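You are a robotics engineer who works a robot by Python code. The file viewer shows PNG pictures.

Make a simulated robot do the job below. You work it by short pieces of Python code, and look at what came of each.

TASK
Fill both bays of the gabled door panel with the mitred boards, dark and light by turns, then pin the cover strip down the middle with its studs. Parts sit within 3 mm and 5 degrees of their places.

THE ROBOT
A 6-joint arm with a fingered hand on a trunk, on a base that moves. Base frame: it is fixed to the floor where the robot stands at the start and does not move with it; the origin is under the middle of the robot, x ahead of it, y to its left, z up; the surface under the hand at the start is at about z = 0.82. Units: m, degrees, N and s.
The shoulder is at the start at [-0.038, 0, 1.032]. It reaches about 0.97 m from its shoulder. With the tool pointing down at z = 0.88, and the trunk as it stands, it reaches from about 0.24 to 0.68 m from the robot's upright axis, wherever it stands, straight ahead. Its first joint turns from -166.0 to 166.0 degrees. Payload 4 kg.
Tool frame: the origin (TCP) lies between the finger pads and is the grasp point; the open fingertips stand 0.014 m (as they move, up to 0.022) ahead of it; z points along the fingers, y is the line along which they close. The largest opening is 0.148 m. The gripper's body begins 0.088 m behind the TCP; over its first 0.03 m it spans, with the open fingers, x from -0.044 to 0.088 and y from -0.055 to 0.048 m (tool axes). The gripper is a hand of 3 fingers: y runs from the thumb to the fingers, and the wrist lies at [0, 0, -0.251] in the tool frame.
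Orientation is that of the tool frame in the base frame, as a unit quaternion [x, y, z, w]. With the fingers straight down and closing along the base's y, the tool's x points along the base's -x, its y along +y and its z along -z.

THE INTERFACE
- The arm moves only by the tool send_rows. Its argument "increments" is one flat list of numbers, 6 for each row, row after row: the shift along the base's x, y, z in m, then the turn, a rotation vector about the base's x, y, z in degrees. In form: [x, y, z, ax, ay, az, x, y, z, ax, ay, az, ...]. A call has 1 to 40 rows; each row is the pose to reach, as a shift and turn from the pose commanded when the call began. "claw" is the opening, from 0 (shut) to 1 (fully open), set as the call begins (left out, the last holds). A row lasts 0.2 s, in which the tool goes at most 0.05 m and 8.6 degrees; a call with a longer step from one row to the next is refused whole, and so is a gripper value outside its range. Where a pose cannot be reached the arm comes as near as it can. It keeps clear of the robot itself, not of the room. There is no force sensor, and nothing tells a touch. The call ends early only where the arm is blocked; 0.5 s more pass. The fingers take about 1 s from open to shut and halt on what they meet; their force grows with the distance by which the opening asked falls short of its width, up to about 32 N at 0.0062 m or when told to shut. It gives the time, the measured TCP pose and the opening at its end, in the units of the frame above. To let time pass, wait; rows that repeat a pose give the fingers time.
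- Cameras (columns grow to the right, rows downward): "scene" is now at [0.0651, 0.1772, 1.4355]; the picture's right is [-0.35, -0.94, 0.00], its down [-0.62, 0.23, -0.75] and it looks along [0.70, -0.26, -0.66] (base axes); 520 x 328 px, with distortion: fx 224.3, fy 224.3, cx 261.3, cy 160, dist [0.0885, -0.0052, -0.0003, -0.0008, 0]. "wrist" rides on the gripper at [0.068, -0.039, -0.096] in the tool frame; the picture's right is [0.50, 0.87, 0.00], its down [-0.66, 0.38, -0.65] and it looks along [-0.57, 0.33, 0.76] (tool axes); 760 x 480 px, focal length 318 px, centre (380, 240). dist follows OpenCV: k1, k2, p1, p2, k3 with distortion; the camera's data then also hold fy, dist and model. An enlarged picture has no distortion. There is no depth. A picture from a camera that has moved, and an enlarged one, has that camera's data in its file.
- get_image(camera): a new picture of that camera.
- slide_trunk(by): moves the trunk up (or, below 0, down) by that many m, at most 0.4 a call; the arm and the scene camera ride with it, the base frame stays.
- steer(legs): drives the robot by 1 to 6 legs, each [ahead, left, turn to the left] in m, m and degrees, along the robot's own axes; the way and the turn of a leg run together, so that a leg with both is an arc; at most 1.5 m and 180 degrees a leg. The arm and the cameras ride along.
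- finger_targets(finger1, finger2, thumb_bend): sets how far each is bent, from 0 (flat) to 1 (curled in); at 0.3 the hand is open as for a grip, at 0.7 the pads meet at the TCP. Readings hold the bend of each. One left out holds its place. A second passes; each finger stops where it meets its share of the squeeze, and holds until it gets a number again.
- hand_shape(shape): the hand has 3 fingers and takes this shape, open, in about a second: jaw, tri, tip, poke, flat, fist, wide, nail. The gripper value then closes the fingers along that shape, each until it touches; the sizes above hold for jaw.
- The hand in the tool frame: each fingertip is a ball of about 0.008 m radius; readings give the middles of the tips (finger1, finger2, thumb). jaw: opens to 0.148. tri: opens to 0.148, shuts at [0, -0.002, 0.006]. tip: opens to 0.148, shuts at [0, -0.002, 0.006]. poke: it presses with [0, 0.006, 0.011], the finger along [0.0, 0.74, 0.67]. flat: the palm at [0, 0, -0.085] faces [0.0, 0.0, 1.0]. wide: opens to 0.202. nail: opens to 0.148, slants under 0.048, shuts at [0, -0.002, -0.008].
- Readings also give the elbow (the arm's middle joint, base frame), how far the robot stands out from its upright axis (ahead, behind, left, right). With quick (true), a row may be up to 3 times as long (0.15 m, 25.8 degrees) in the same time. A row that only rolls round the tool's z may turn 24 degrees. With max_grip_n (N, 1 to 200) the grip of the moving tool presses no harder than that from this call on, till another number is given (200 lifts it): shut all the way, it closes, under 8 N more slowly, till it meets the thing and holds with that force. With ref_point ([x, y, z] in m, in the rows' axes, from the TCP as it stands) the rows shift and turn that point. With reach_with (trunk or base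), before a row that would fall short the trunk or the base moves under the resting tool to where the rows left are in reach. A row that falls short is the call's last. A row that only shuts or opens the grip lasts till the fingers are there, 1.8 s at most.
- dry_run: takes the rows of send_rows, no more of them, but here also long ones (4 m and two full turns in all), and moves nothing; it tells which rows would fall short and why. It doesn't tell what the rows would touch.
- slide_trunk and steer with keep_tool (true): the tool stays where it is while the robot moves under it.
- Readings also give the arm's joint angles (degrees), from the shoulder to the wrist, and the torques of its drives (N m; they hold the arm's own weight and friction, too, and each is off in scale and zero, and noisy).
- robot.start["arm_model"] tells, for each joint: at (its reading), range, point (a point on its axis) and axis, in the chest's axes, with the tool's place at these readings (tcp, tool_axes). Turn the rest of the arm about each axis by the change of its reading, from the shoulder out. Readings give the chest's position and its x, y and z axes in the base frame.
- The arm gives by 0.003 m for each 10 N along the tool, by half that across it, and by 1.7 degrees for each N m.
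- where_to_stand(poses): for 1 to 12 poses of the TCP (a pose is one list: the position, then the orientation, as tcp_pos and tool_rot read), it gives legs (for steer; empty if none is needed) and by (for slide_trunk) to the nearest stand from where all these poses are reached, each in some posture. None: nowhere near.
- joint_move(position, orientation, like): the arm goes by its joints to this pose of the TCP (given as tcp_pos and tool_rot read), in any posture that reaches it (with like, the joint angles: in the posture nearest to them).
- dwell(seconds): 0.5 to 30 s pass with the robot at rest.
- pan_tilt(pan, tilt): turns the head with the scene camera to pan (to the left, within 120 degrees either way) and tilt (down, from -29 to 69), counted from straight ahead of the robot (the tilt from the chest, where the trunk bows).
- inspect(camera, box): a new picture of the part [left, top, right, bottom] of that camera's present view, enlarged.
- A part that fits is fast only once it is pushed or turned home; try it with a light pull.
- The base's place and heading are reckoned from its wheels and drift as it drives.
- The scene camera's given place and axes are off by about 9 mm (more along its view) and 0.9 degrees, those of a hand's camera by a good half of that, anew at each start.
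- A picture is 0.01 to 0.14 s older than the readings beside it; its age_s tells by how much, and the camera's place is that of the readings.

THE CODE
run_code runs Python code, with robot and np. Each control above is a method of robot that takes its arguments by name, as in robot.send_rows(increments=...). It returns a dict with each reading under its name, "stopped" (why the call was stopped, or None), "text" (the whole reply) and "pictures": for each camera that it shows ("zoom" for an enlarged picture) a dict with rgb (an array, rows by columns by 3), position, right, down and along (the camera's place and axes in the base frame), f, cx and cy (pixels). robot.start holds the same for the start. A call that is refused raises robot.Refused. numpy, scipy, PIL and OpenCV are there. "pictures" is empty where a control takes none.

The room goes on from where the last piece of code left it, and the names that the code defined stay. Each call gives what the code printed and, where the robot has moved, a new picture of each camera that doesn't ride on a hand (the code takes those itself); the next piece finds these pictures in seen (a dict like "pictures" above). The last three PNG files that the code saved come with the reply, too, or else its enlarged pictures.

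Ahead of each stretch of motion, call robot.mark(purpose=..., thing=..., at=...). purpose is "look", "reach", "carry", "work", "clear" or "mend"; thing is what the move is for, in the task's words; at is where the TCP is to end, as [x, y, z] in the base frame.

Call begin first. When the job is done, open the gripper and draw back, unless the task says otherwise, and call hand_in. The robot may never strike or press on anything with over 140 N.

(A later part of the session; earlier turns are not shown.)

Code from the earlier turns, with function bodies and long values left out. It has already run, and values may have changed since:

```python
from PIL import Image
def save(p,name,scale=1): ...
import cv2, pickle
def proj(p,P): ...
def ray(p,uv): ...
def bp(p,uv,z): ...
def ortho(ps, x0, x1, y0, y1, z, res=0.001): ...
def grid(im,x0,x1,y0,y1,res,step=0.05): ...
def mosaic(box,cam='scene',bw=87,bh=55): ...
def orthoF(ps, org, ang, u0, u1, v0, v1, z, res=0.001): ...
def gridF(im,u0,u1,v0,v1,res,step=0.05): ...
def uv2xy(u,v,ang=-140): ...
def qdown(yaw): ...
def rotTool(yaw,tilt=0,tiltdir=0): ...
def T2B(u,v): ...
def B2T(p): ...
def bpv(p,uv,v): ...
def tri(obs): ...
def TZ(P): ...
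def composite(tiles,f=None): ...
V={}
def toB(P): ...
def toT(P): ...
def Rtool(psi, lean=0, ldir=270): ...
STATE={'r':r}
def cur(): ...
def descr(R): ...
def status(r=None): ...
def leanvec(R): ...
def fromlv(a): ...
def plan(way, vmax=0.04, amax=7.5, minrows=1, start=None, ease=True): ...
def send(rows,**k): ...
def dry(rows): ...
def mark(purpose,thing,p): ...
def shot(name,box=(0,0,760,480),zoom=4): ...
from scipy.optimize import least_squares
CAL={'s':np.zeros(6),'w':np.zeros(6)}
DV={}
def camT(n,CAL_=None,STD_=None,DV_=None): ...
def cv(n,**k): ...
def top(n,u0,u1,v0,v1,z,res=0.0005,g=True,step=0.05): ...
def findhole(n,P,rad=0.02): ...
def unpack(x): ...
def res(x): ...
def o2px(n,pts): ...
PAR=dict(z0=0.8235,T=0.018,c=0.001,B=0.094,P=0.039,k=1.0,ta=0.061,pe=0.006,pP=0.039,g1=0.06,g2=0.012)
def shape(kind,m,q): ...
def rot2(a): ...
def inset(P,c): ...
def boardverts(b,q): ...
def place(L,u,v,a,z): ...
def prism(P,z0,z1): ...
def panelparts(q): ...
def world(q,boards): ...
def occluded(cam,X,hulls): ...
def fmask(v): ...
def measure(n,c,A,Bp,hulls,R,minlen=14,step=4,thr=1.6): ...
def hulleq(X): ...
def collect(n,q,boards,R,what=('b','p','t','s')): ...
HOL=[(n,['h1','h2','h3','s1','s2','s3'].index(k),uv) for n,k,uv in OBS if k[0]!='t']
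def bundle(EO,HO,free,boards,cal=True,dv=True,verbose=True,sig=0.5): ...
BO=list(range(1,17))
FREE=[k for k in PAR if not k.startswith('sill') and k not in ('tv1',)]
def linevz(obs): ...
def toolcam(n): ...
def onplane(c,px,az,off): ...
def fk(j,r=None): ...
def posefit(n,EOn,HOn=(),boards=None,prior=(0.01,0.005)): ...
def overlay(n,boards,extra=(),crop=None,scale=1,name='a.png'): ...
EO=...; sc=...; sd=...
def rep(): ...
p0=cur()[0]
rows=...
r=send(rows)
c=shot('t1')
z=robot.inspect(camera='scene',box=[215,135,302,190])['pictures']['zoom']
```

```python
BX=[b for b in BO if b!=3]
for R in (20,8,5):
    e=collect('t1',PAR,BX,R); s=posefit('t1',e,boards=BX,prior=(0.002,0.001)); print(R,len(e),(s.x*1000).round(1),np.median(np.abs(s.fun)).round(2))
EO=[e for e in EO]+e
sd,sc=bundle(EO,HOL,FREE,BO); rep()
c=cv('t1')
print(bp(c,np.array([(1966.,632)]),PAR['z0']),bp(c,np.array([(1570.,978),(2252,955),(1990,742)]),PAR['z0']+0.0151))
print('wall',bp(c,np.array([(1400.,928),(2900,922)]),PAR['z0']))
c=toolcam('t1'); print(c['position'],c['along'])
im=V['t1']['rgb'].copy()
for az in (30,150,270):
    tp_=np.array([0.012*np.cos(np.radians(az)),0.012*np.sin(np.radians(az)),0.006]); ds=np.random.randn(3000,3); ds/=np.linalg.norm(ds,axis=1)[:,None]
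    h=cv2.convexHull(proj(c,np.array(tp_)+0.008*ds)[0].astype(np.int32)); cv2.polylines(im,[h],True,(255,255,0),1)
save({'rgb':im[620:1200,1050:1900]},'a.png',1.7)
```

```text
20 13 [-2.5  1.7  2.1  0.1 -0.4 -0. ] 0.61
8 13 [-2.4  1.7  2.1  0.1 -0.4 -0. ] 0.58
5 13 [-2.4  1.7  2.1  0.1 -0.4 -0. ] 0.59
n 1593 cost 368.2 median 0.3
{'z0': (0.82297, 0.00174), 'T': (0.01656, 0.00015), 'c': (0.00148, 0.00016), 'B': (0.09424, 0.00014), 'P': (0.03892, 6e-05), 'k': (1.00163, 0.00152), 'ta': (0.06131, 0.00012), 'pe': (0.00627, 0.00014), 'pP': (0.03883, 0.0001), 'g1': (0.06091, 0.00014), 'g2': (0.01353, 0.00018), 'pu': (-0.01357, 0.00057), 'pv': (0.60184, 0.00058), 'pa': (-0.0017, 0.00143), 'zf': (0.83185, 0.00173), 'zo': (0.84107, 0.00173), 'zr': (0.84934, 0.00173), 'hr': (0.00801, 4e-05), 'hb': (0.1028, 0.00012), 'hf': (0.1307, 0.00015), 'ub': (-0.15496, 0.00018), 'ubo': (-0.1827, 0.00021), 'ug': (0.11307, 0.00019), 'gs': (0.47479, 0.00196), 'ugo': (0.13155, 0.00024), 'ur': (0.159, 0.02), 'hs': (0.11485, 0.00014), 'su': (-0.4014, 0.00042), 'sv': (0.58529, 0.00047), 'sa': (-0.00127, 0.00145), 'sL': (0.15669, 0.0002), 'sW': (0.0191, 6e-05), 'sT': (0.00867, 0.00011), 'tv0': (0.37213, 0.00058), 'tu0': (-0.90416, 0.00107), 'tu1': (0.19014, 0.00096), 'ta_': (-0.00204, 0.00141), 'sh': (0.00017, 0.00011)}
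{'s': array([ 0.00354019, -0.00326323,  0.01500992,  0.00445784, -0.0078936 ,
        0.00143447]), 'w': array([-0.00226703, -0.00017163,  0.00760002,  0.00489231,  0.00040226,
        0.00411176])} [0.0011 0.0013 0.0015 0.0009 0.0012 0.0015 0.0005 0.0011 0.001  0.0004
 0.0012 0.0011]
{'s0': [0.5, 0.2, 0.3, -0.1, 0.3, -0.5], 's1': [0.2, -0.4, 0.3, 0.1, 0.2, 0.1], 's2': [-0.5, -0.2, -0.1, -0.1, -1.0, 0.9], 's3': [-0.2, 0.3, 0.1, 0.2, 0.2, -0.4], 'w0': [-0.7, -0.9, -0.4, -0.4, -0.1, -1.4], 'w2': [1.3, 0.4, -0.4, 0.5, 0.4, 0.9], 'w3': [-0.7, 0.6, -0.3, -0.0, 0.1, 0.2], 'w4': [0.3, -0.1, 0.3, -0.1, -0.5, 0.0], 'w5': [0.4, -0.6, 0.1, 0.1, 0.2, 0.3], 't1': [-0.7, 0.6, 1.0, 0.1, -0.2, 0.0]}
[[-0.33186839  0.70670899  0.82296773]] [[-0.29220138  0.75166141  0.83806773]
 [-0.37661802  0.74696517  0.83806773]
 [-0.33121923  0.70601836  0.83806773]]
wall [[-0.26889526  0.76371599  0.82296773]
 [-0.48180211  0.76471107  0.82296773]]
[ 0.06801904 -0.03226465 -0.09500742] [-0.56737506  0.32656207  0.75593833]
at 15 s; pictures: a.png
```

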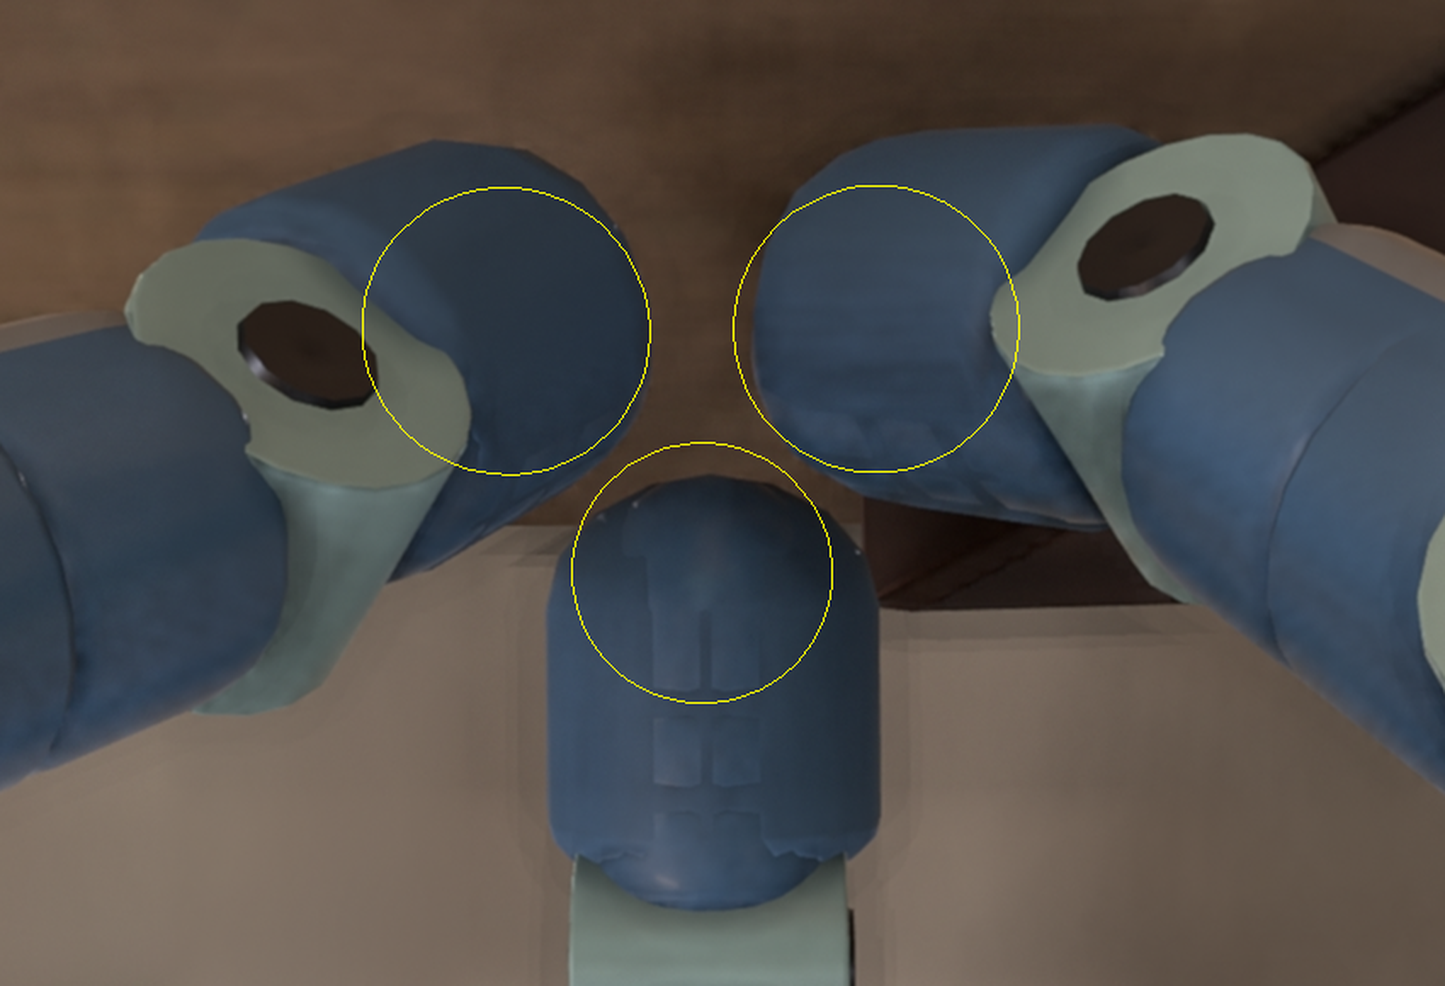

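```python
PAR3=dict(u=-0.3329,v=0.7318,a=np.radians(138.2))
mark('mend','dark triangle board',(-0.32,0.64,0.89))
rows=plan([((-0.285,0.70,0.868),(150,0,-18)),((-0.32,0.635,0.895),(150,0,-13))],vmax=0.035); dry(rows)
send(rows,max_grip_n=8)
r=robot.finger_targets(finger1=1.0,finger2=0.0,thumb_bend=1.0); STATE['r']=r; status(); print(r['bend'],r['fingertips'],r['stands out'],r['joint torques'])
c=shot('t2'); save(c,'a.png',0.5)
```

```text
5 rows: every row is in reach
t=16.6 uvz [-0.3194  0.6345  0.8955] psi/lean/dir [149.93  13.37 269.66] gap 0.0096 j [84.8, 41.7, 0.0, 104.3, 10.9, 20.5, -62.7] stop None
t=17.8 uvz [-0.3196  0.6347  0.8956] psi/lean/dir [149.93  13.37 269.66] gap 0.0 j [84.8, 41.7, 0.0, 104.3, 10.9, 20.6, -62.8] stop None
[0.7, 0.56, 0.72] [[0.0073, 0.008, 0.0036], [-0.0264, 0.0158, 0.0111], [0.0001, -0.0003, 0.0015]] [0.26, 0.26, 0.321, 0.612] [1.65, -14.09, -0.4, -5.84, 0.02, -0.28, 0.01]
at 18 s; pictures: scene, a.png
```

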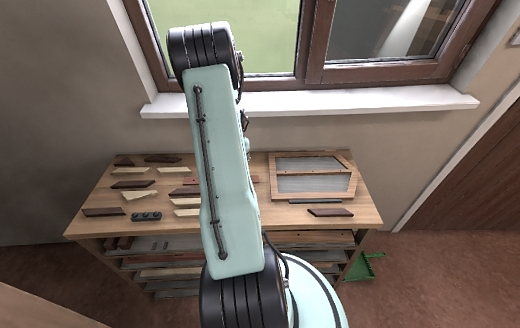

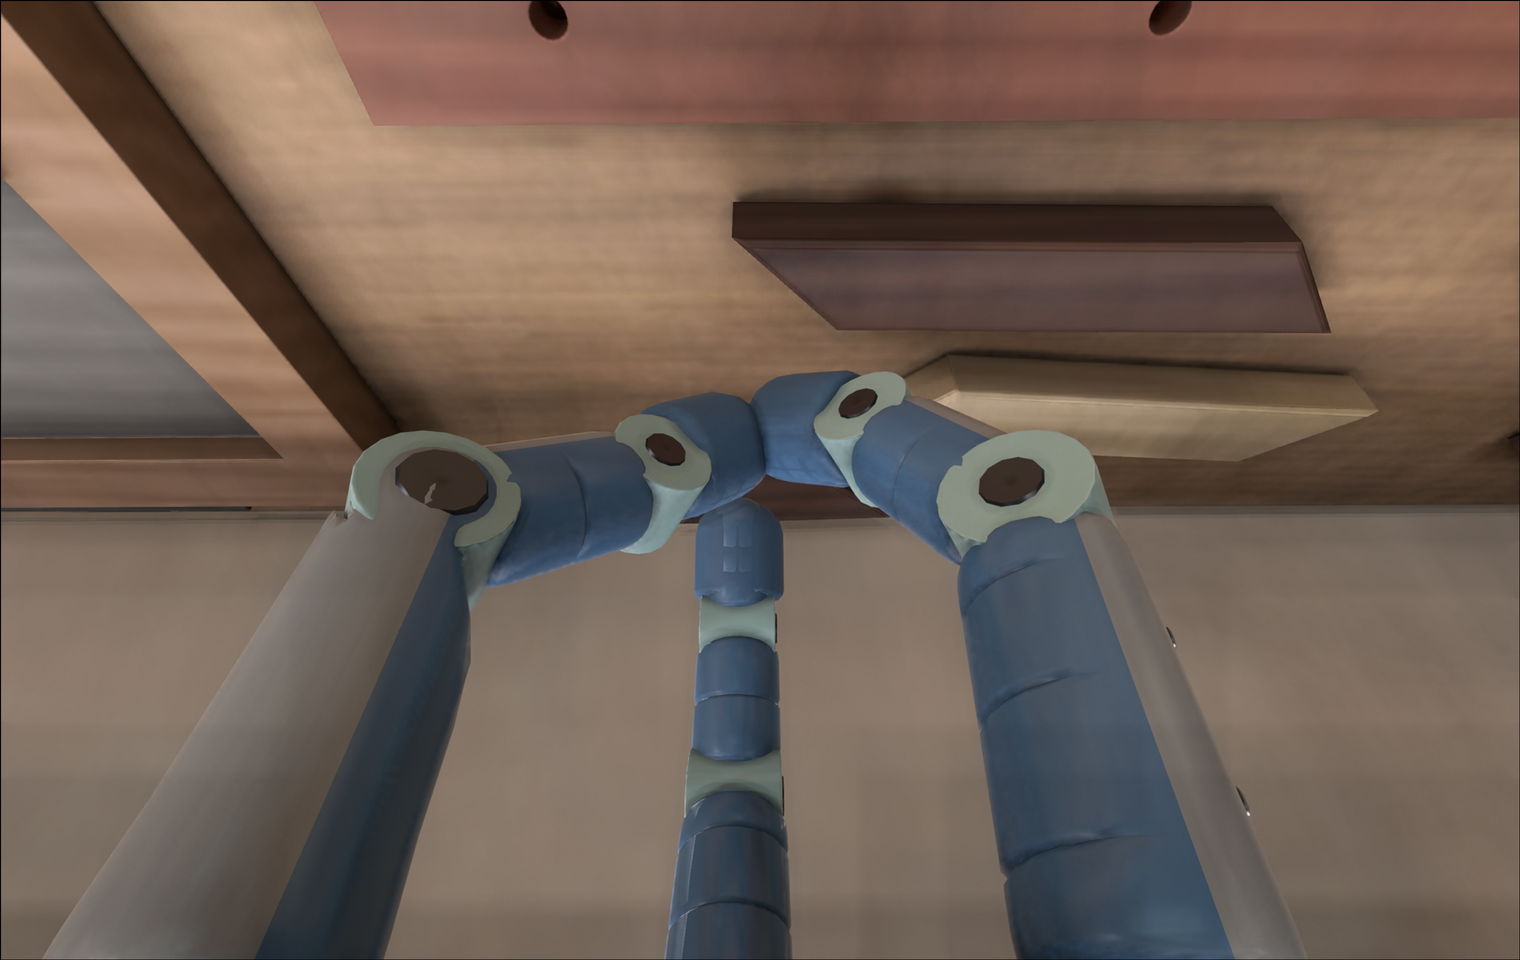

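```python
r=robot.dwell(seconds=0.7); STATE['r']=r; status(); print(r['bend'],r['fingertips'],r['stands out'],r['joint torques'])
W=robot.get_image(camera='wrist')['pictures']['wrist']; save(W,'a.png',1.5)
```

```text
t=18.5 uvz [-0.3196  0.6347  0.8956] psi/lean/dir [149.93  13.37 269.66] gap 0.0 j [84.8, 41.7, 0.0, 104.3, 10.9, 20.6, -62.8] stop None
[0.69, 0.48, 0.79] [[0.007, 0.0091, 0.0036], [-0.0403, 0.0224, 0.0119], [0.0002, 0.0015, -0.0022]] [0.26, 0.26, 0.321, 0.619] [1.51, -14.0, -0.39, -5.79, 0.05, -0.33, -0.01]
at 18 s; pictures: scene, a.png
```

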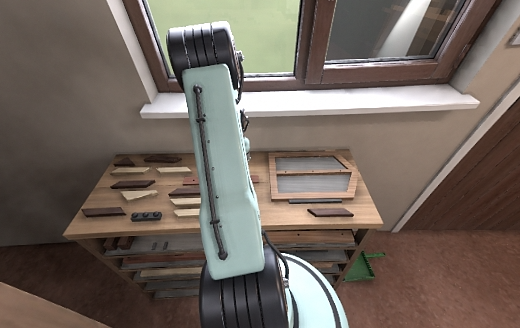

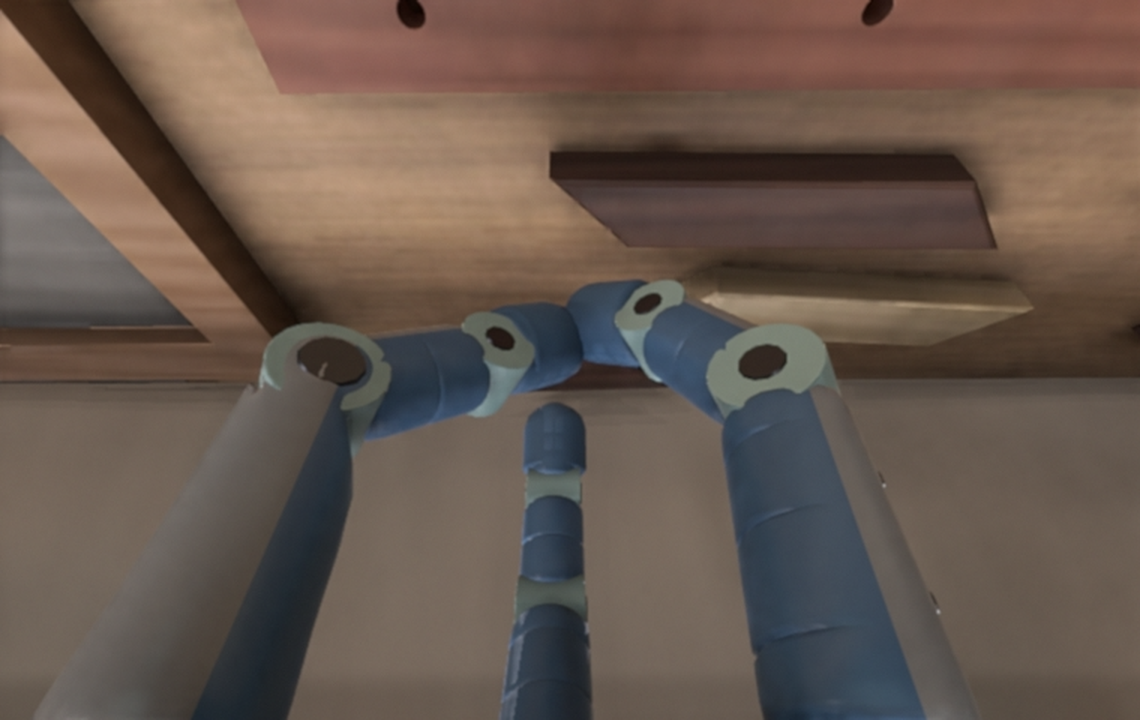

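```python
r=robot.finger_targets(finger2=0.47); STATE['r']=r; status(); print(r['bend'],r['fingertips'],r['stands out'])
tipt=np.array(r['fingertips'][1]); rr=np.hypot(*tipt[:2]); print(rr)
assert 0.04<rr<0.056
tipt=np.array([-0.866*rr,0.5*rr,0.012])
A=(150,0,-8); Rm=fromlv(A); off=Rm.apply(tipt); print(off)
ztop=PAR['z0']+PAR['T']
tg=np.array([-0.3329,0.7335,ztop+0.008])-off; print('contact tcp',tg,'wrist',tg+Rm.apply([0,0,-0.251]))
mark('work','dark triangle board',tg)
rows=plan([(tg+[0,-0.004,0.016],A),(tg+[0,0,0.003],A)],vmax=0.025); dry(rows)
r=send(rows); print(r['bend'],r['fingertips'],r['stands out'],r['joint torques'])
c=shot('t3',box=(190,120,570,360)); save(c,'a.png',1)
```

```text
t=19.8 uvz [-0.3196  0.6347  0.8956] psi/lean/dir [149.93  13.37 269.66] gap 0.0 j [84.8, 41.7, 0.0, 104.3, 10.9, 20.6, -62.8] stop None
[0.68, 0.44, 0.85] [[0.0079, 0.0123, 0.0042], [-0.0483, 0.0278, 0.0093], [0.0006, 0.0041, -0.0004]] [0.26, 0.26, 0.321, 0.628]
0.055729076791204785
[-7.07864727e-07  5.68555883e-02 -4.12739903e-03]
contact tcp [-0.33289929  0.67664441  0.85165146] wrist [-0.33289929  0.64171196  1.10020874]
5 rows: every row is in reach
t=21.3 uvz [-0.3323  0.676   0.8543] psi/lean/dir [149.99   7.85 269.77] gap 0.0 j [83.8, 52.6, 0.0, 88.2, 8.4, 31.1, -59.1] stop None
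[0.67, 0.47, 0.91] [[0.0092, 0.0163, 0.0038], [-0.0439, 0.0248, 0.0061], [0.0005, 0.009, -0.0015]] [0.26, 0.26, 0.321, 0.671] [1.7, -15.73, -0.14, -6.09, 0.08, -0.28, -0.02]
at 21 s; pictures: scene, a.png
```

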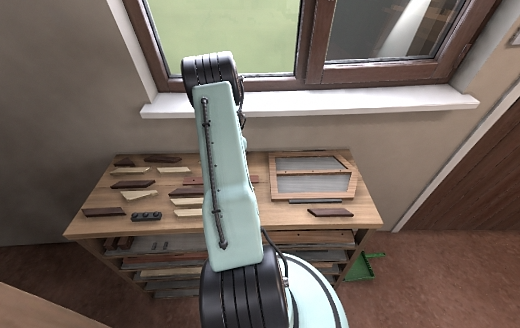

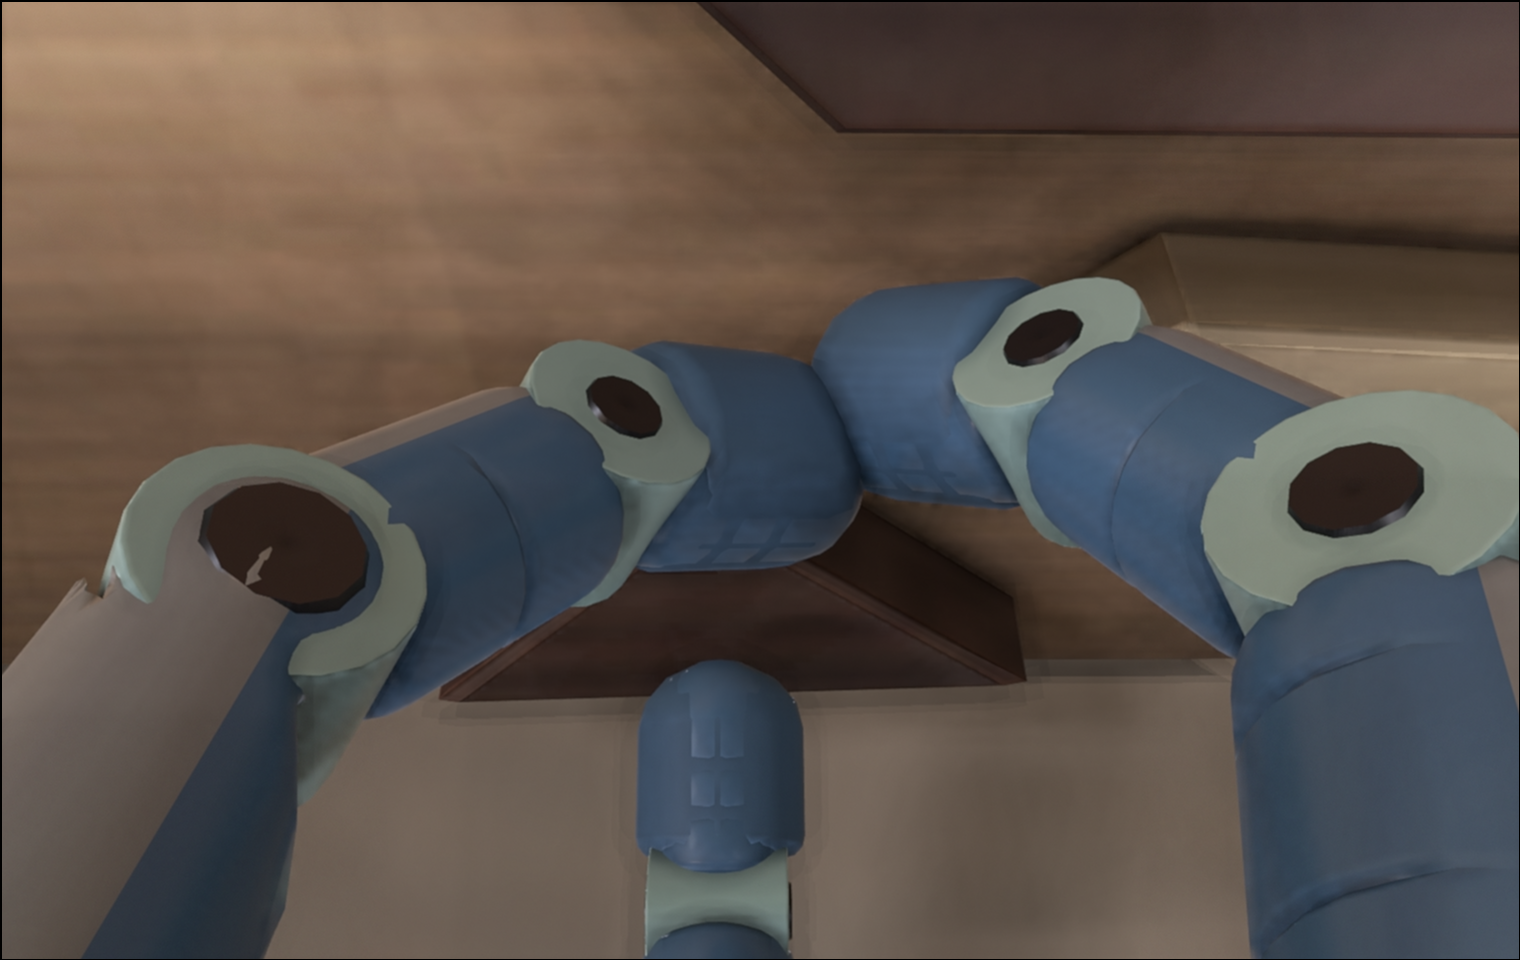

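```python
def nudge(d,rv=(0,0,0),n=1,**k):
    d=np.array(d,float); rv=np.array(rv,float)
    return send([np.r_[toB(d*(i+1)/n),toB(rv*(i+1)/n)] for i in range(n)],**k)
def quick(name,box=(300,230,490,350),zoom=4,sc=1):
    c=shot(name,box=box,zoom=zoom); save(c,name+'.png',sc); return c
r=nudge((-0.0006,0.006,-0.006),n=2); print(r['fingertips'],r['joint torques']); quick('t4')
r=nudge((0,0,-0.002)); print(r['fingertips'],r['joint torques']); quick('t5')
```

```text
t=22.2 uvz [-0.3339  0.6823  0.8473] psi/lean/dir [149.99   7.85 269.77] gap 0.0 j [83.7, 54.1, 0.0, 86.3, 8.3, 31.5, -58.9] stop None
[[0.0111, 0.0166, 0.0036], [-0.0439, 0.0248, 0.0061], [-0.0003, 0.0095, -0.001]] [1.64, -16.61, -0.24, -6.04, 0.05, -0.29, -0.03]
t=22.9 uvz [-0.3333  0.6825  0.8464] psi/lean/dir [149.99   7.85 269.77] gap 0.0012 j [83.7, 54.2, 0.0, 86.3, 8.3, 31.3, -59.0] stop None
[[0.0098, 0.011, 0.0034], [-0.0439, 0.0248, 0.0061], [0.0004, 0.0179, -0.0075]] [1.64, -16.01, -0.45, -5.78, 0.05, -0.24, 0.0]
at 23 s; pictures: scene, t4.png, t5.png
```

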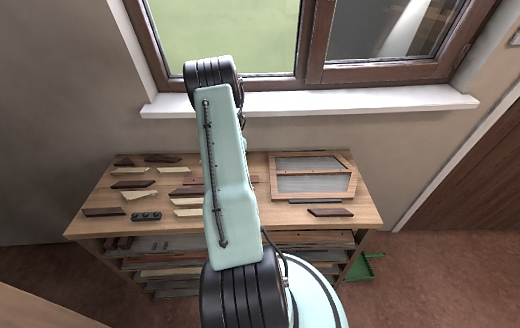

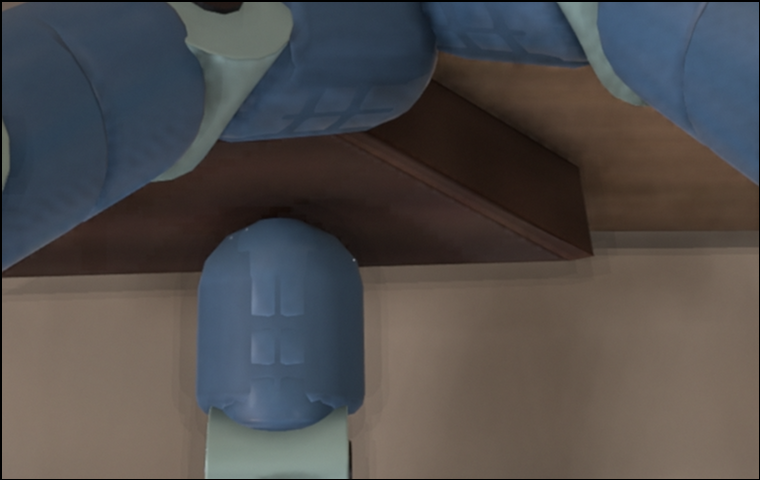

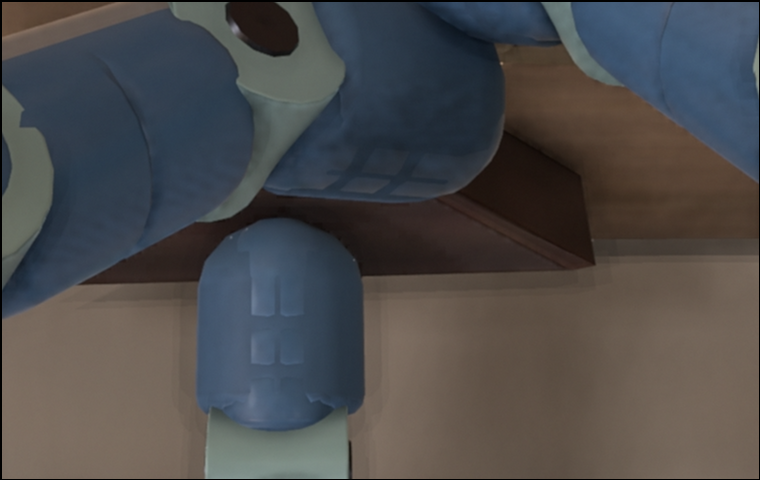

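```python
r=nudge((0,0,-0.001)); print(r['fingertips'],r['joint torques']); quick('t6')
def shift(a,b,box):
    A=cv2.cvtColor(V[a]['rgb'],cv2.COLOR_RGB2GRAY).astype(np.float32)[box[1]:box[3],box[0]:box[2]]; B=cv2.cvtColor(V[b]['rgb'],cv2.COLOR_RGB2GRAY).astype(np.float32)[box[1]:box[3],box[0]:box[2]]
    s,_=cv2.phaseCorrelate(A,B); M=np.array([[1,0,s[0]],[0,1,s[1]]],np.float32)
    try: return cv2.findTransformECC(A,B,M,cv2.MOTION_TRANSLATION)[1][:,2]
    except Exception as e: return s
for a,b in (('t4','t5'),('t5','t6')): print(shift(a,b,(520,190,680,310)),shift(a,b,(180,300,380,470)))
```

```text
t=23.6 uvz [-0.3334  0.6837  0.8452] psi/lean/dir [149.99   7.85 269.77] gap 0.0046 j [83.7, 54.3, 0.0, 86.3, 8.3, 31.2, -59.0] stop None
[[0.0049, 0.0027, -0.0005], [-0.0438, 0.0247, 0.0056], [0.0003, 0.0189, -0.0099]] [1.67, -15.86, -0.26, -5.59, 0.02, -0.25, -0.04]
[1.8133827 8.946788 ] [-0.07005227  0.16442172]
[0.26078948 5.566758  ] [-2.676192  9.527434]
at 24 s; pictures: scene, t6.png
```

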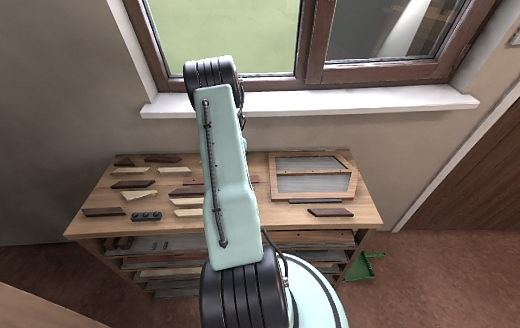

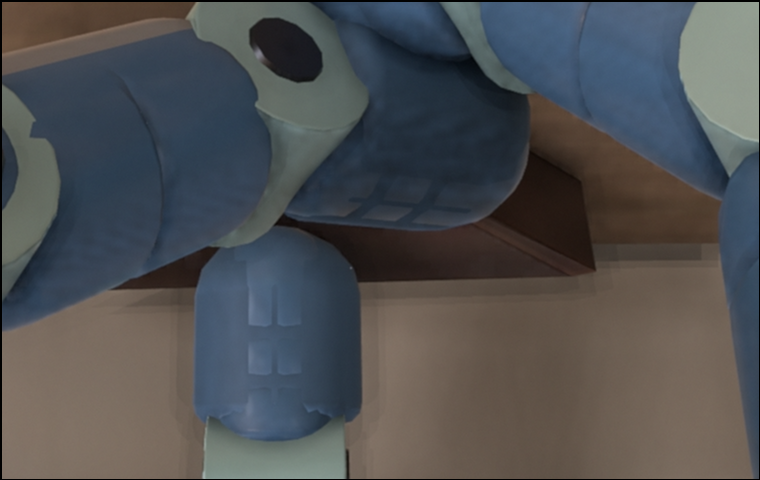

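```python
p0=cur()[0]
mark('work','dark triangle board',p0+[0.062,-0.074,0])
path=[(0.003,-0.003),(0.010,-0.010),(0.020,-0.020),(0.030,-0.031),(0.040,-0.043),(0.050,-0.056),(0.058,-0.068),(0.062,-0.074)]
r=send([np.r_[toB([a,b,-0.0007]),0,0,0] for a,b in path]); print(r['fingertips'],r['joint torques'])
c=shot('t7'); save(c,'a.png',0.5)
```

```text
t=25.7 uvz [-0.2711  0.609   0.8454] psi/lean/dir [149.99   7.85 269.77] gap 0.0167 j [89.8, 47.2, 0.0, 104.9, 14.9, 20.6, -71.8] stop None
[[-0.0043, -0.0016, -0.0085], [-0.0438, 0.0247, 0.0056], [0.0004, 0.0261, -0.0242]] [1.22, -14.04, -0.23, -5.33, -0.01, -0.1, 0.0]
at 26 s; pictures: scene, a.png
```

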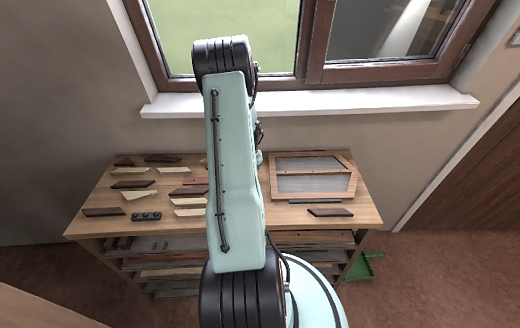

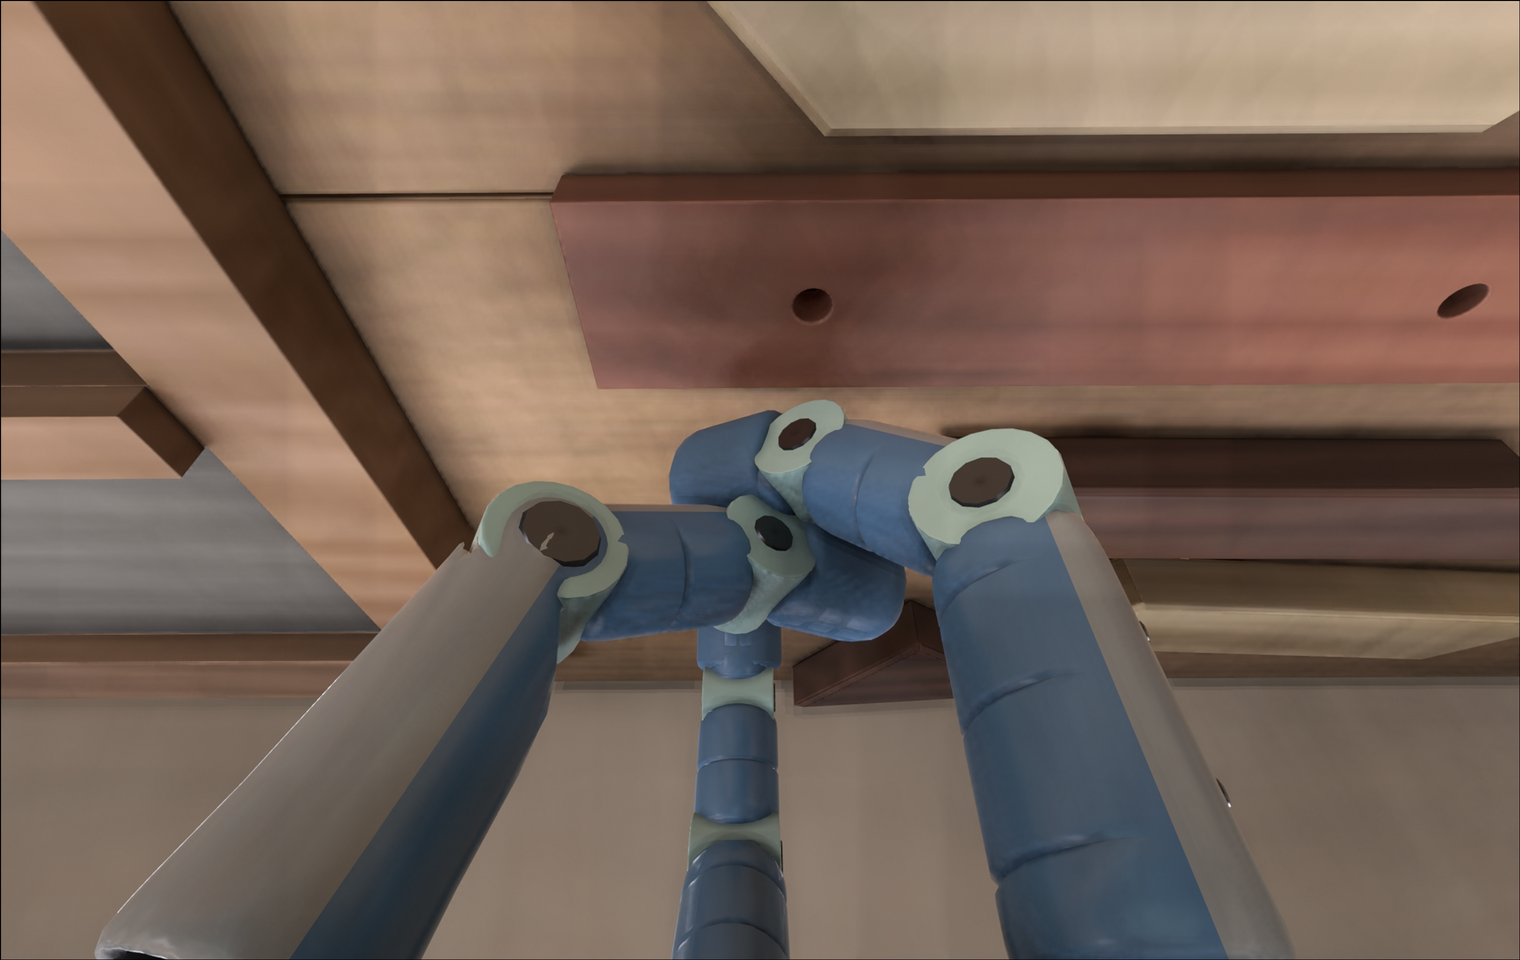

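```python
def fitpose(n,boards,Rs=(20,8,5),prior=(0.002,0.001),what=('b','p','t','s')):
    for R in Rs:
        e=collect(n,PAR,boards,R,what); s=posefit(n,e,boards=boards,prior=prior)
    print(n,len(e),'edges',(s.x*1000).round(2),'med',np.median(np.abs(s.fun)).round(2)); return e
EV_={}
for n in ('t2','t7'): EV_[n]=fitpose(n,BX)
c=cv('t7')
print(bp(c,np.array([(1830.,1202)]),PAR['z0']),bp(c,np.array([(1590.,1412),(1836,1292)]),PAR['z0']+0.0151))
def sub(n,box):
    v=V[n]; x0=v['cx']+(box[0]-380)*4; y0=v['cy']+(box[1]-240)*4; return v['rgb'][int(y0):int(y0)+4*(box[3]-box[1]),int(x0):int(x0)+4*(box[2]-box[0])]
save({'rgb':np.concatenate([sub(n,(335,275,405,350)) for n in ('t3','t4','t5','t6','t7')],1)},'a.png',1.1)
Image.fromarray(top('t7',-0.42,-0.22,0.66,0.8,0.838,0.0002,step=0.02)).save('b.png')
```

```text
t2 19 edges [-1.62 -0.11  0.54  1.04  0.83  0.41] med 0.27
t7 24 edges [-0.09 -1.71  0.61  0.44  0.33 -0.91] med 0.31
[[-0.32686906  0.70237421  0.82296773]] [[-0.28905977  0.75106917  0.83806773]
 [-0.32555628  0.70368284  0.83806773]]
at 26 s; pictures: a.png, b.png
```

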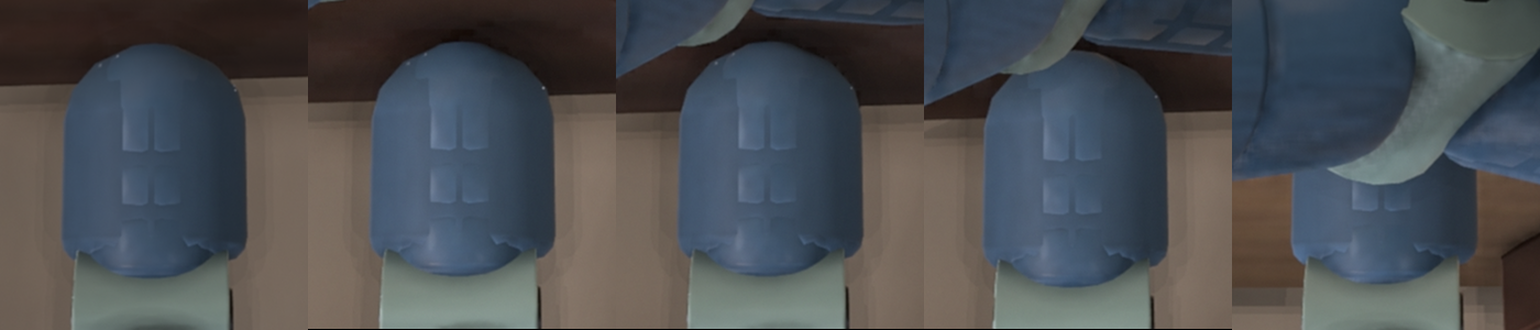

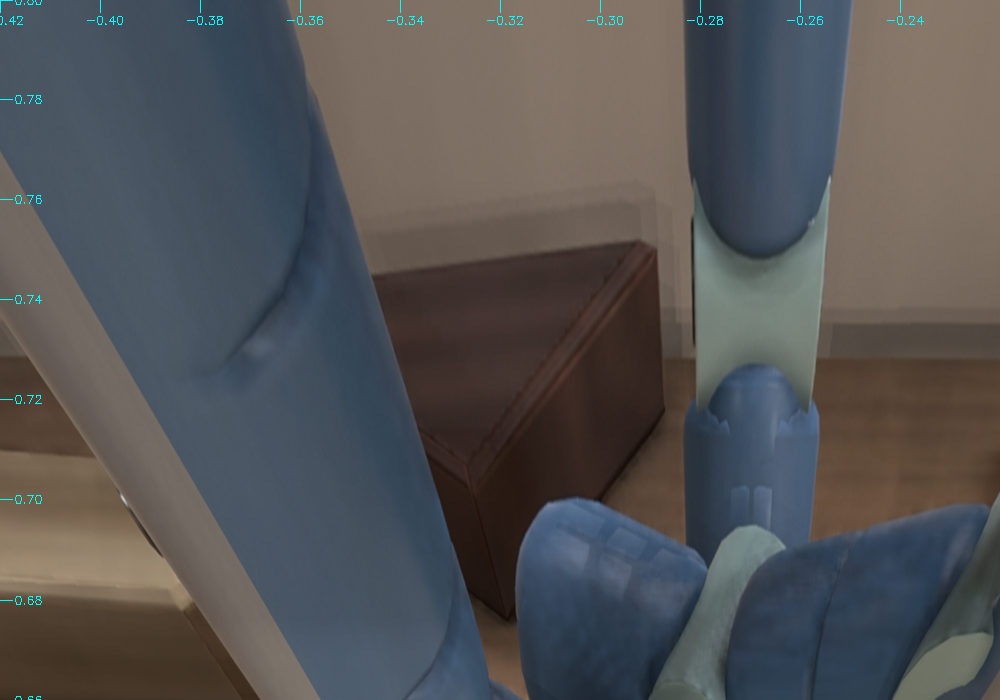

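```python
A=(150,0,-8); tg=np.array([-0.330,0.680,0.846])
mark('mend','dark triangle board',tg)
rows=plan([((-0.285,0.626,0.853),A),(tg+[0.006,-0.007,0.007],A),(tg+[0,0,0.002],A)],vmax=0.03); p0=cur()[0]
rows=np.r_[rows,[np.r_[toB(tg+[0,0,dz]-p0),rows[-1,3:]] for dz in (-0.001,-0.0035)]]
r=send(rows); print(r['fingertips'],r['joint torques']); c=shot('t8',box=(270,220,650,400)); save(c,'a.png',1)
mark('work','dark triangle board',tg+[0.06,-0.072,0])
path=[(0.002,-0.002),(0.006,-0.006),(0.012,-0.012),(0.018,-0.018),(0.022,-0.022)]
r=send([np.r_[toB([a,b,0]),0,0,0] for a,b in path]); print(r['fingertips'],r['joint torques'])
c=shot('t9',box=(270,220,650,400)); save(c,'b.png',1)
```

```text
t=27.8 uvz [-0.3313  0.6797  0.8452] psi/lean/dir [150.15   8.46 269.13] gap 0.0277 j [83.9, 53.9, 0.0, 87.6, 8.6, 29.8, -59.5] stop None
[[-0.0124, -0.0068, -0.0199], [-0.044, 0.0238, 0.0062], [0.0002, 0.0274, -0.0423]] [1.3, -13.3, -0.2, -3.45, 0.08, 0.34, 0.01]
t=29.3 uvz [-0.3089  0.6591  0.8445] psi/lean/dir [149.99   8.57 269.21] gap 0.0278 j [86.0, 51.5, 0.0, 93.6, 10.7, 26.2, -63.8] stop None
[[-0.0122, -0.0073, -0.0227], [-0.045, 0.026, 0.004], [0.0, 0.028, -0.0437]] [1.35, -13.89, -0.32, -4.81, -0.01, 0.18, -0.02]
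at 30 s; pictures: scene, a.png, b.png
```

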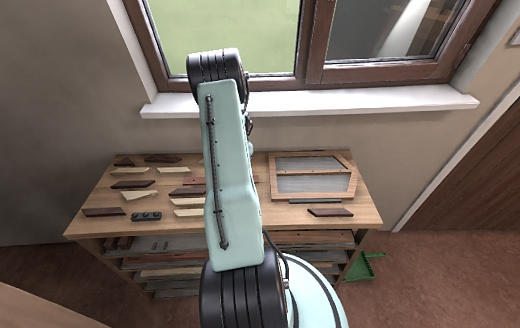

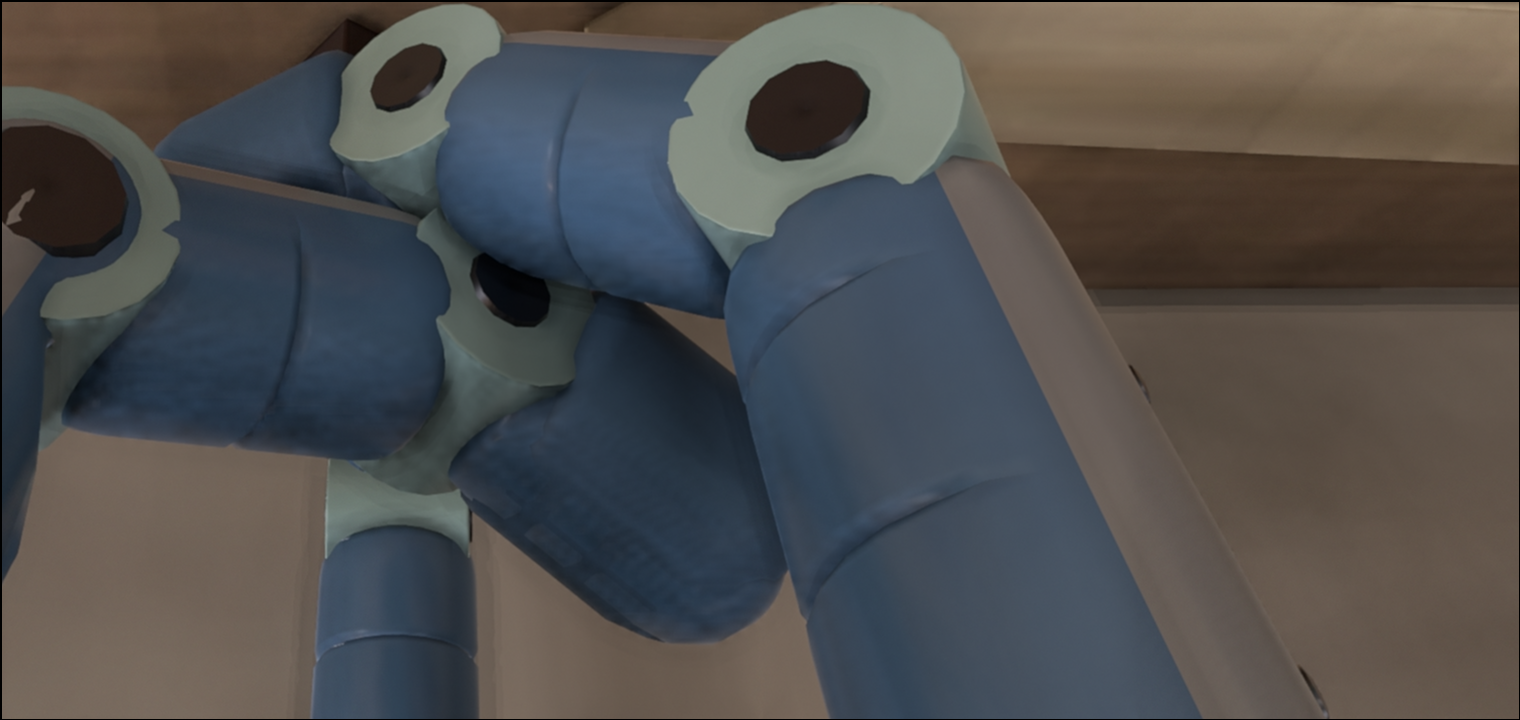

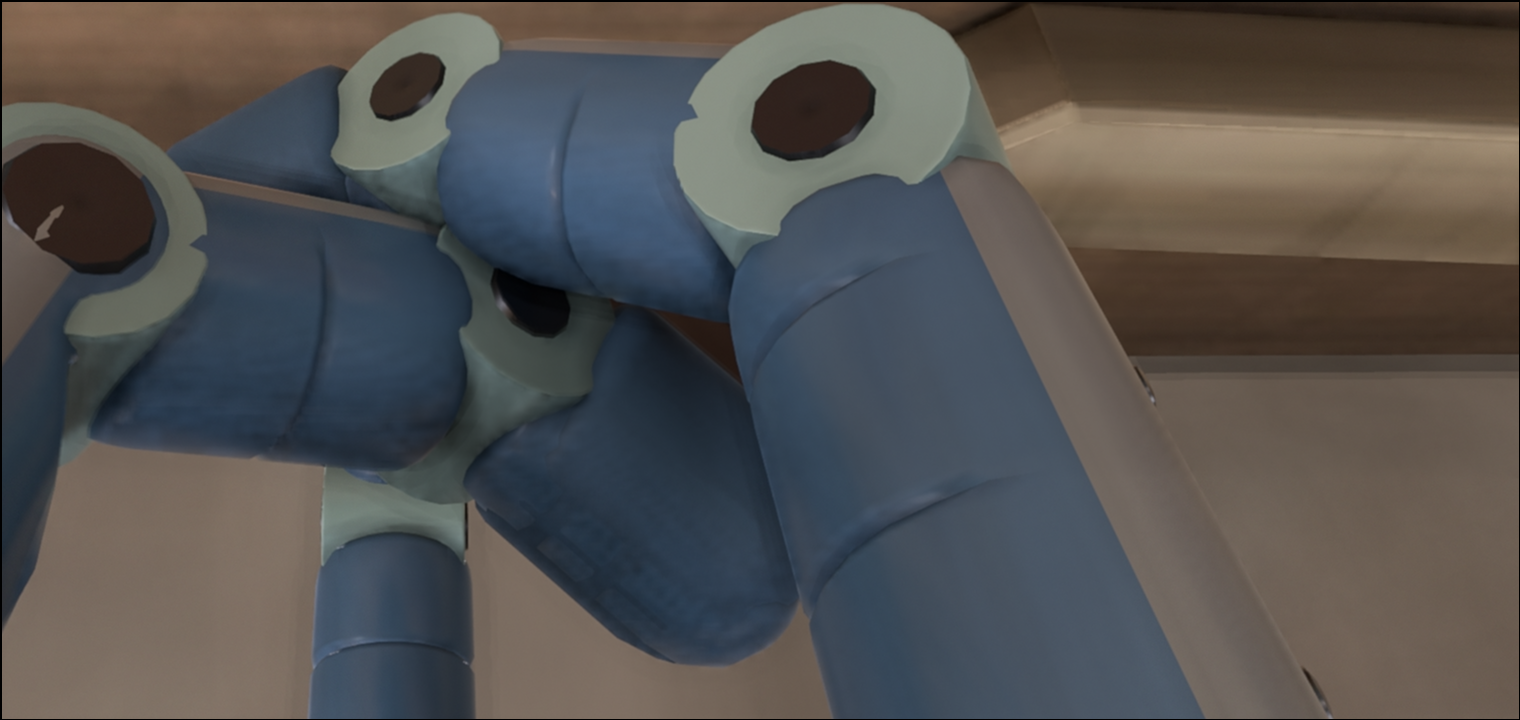

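```python
A=(150,0,-8)
mark('mend','dark triangle board',(-0.325,0.685,0.915))
rows=plan([((-0.312,0.663,0.87),A),((-0.325,0.680,0.915),A)],vmax=0.03)
r=send(rows,max_grip_n=30); print(r['bend'],r['fingertips'],r['joint torques'],r['stands out'])
c=shot('t10'); save(c,'a.png',0.5); EV_['t10']=fitpose('t10',BX)
Image.fromarray(top('t10',-0.42,-0.22,0.66,0.8,0.838,0.0002,step=0.02)).save('b.png')
```

```text
t=31.1 uvz [-0.3259  0.6788  0.9124] psi/lean/dir [150.06   7.6  270.3 ] gap 0.0277 j [85.2, 46.9, 0.0, 88.0, 7.7, 37.4, -59.5] stop None
[0.89, 0.48, 1.0] [[-0.0129, -0.0069, -0.0256], [-0.0421, 0.0243, 0.0044], [-0.0001, 0.0301, -0.0442]] [1.66, -15.17, -0.3, -6.55, 0.08, -0.26, -0.05] [0.26, 0.26, 0.321, 0.674]
t10 18 edges [-0.61 -0.37 -1.43  0.85 -0.15 -0.36] med 0.23
at 31 s; pictures: scene, a.png, b.png
```

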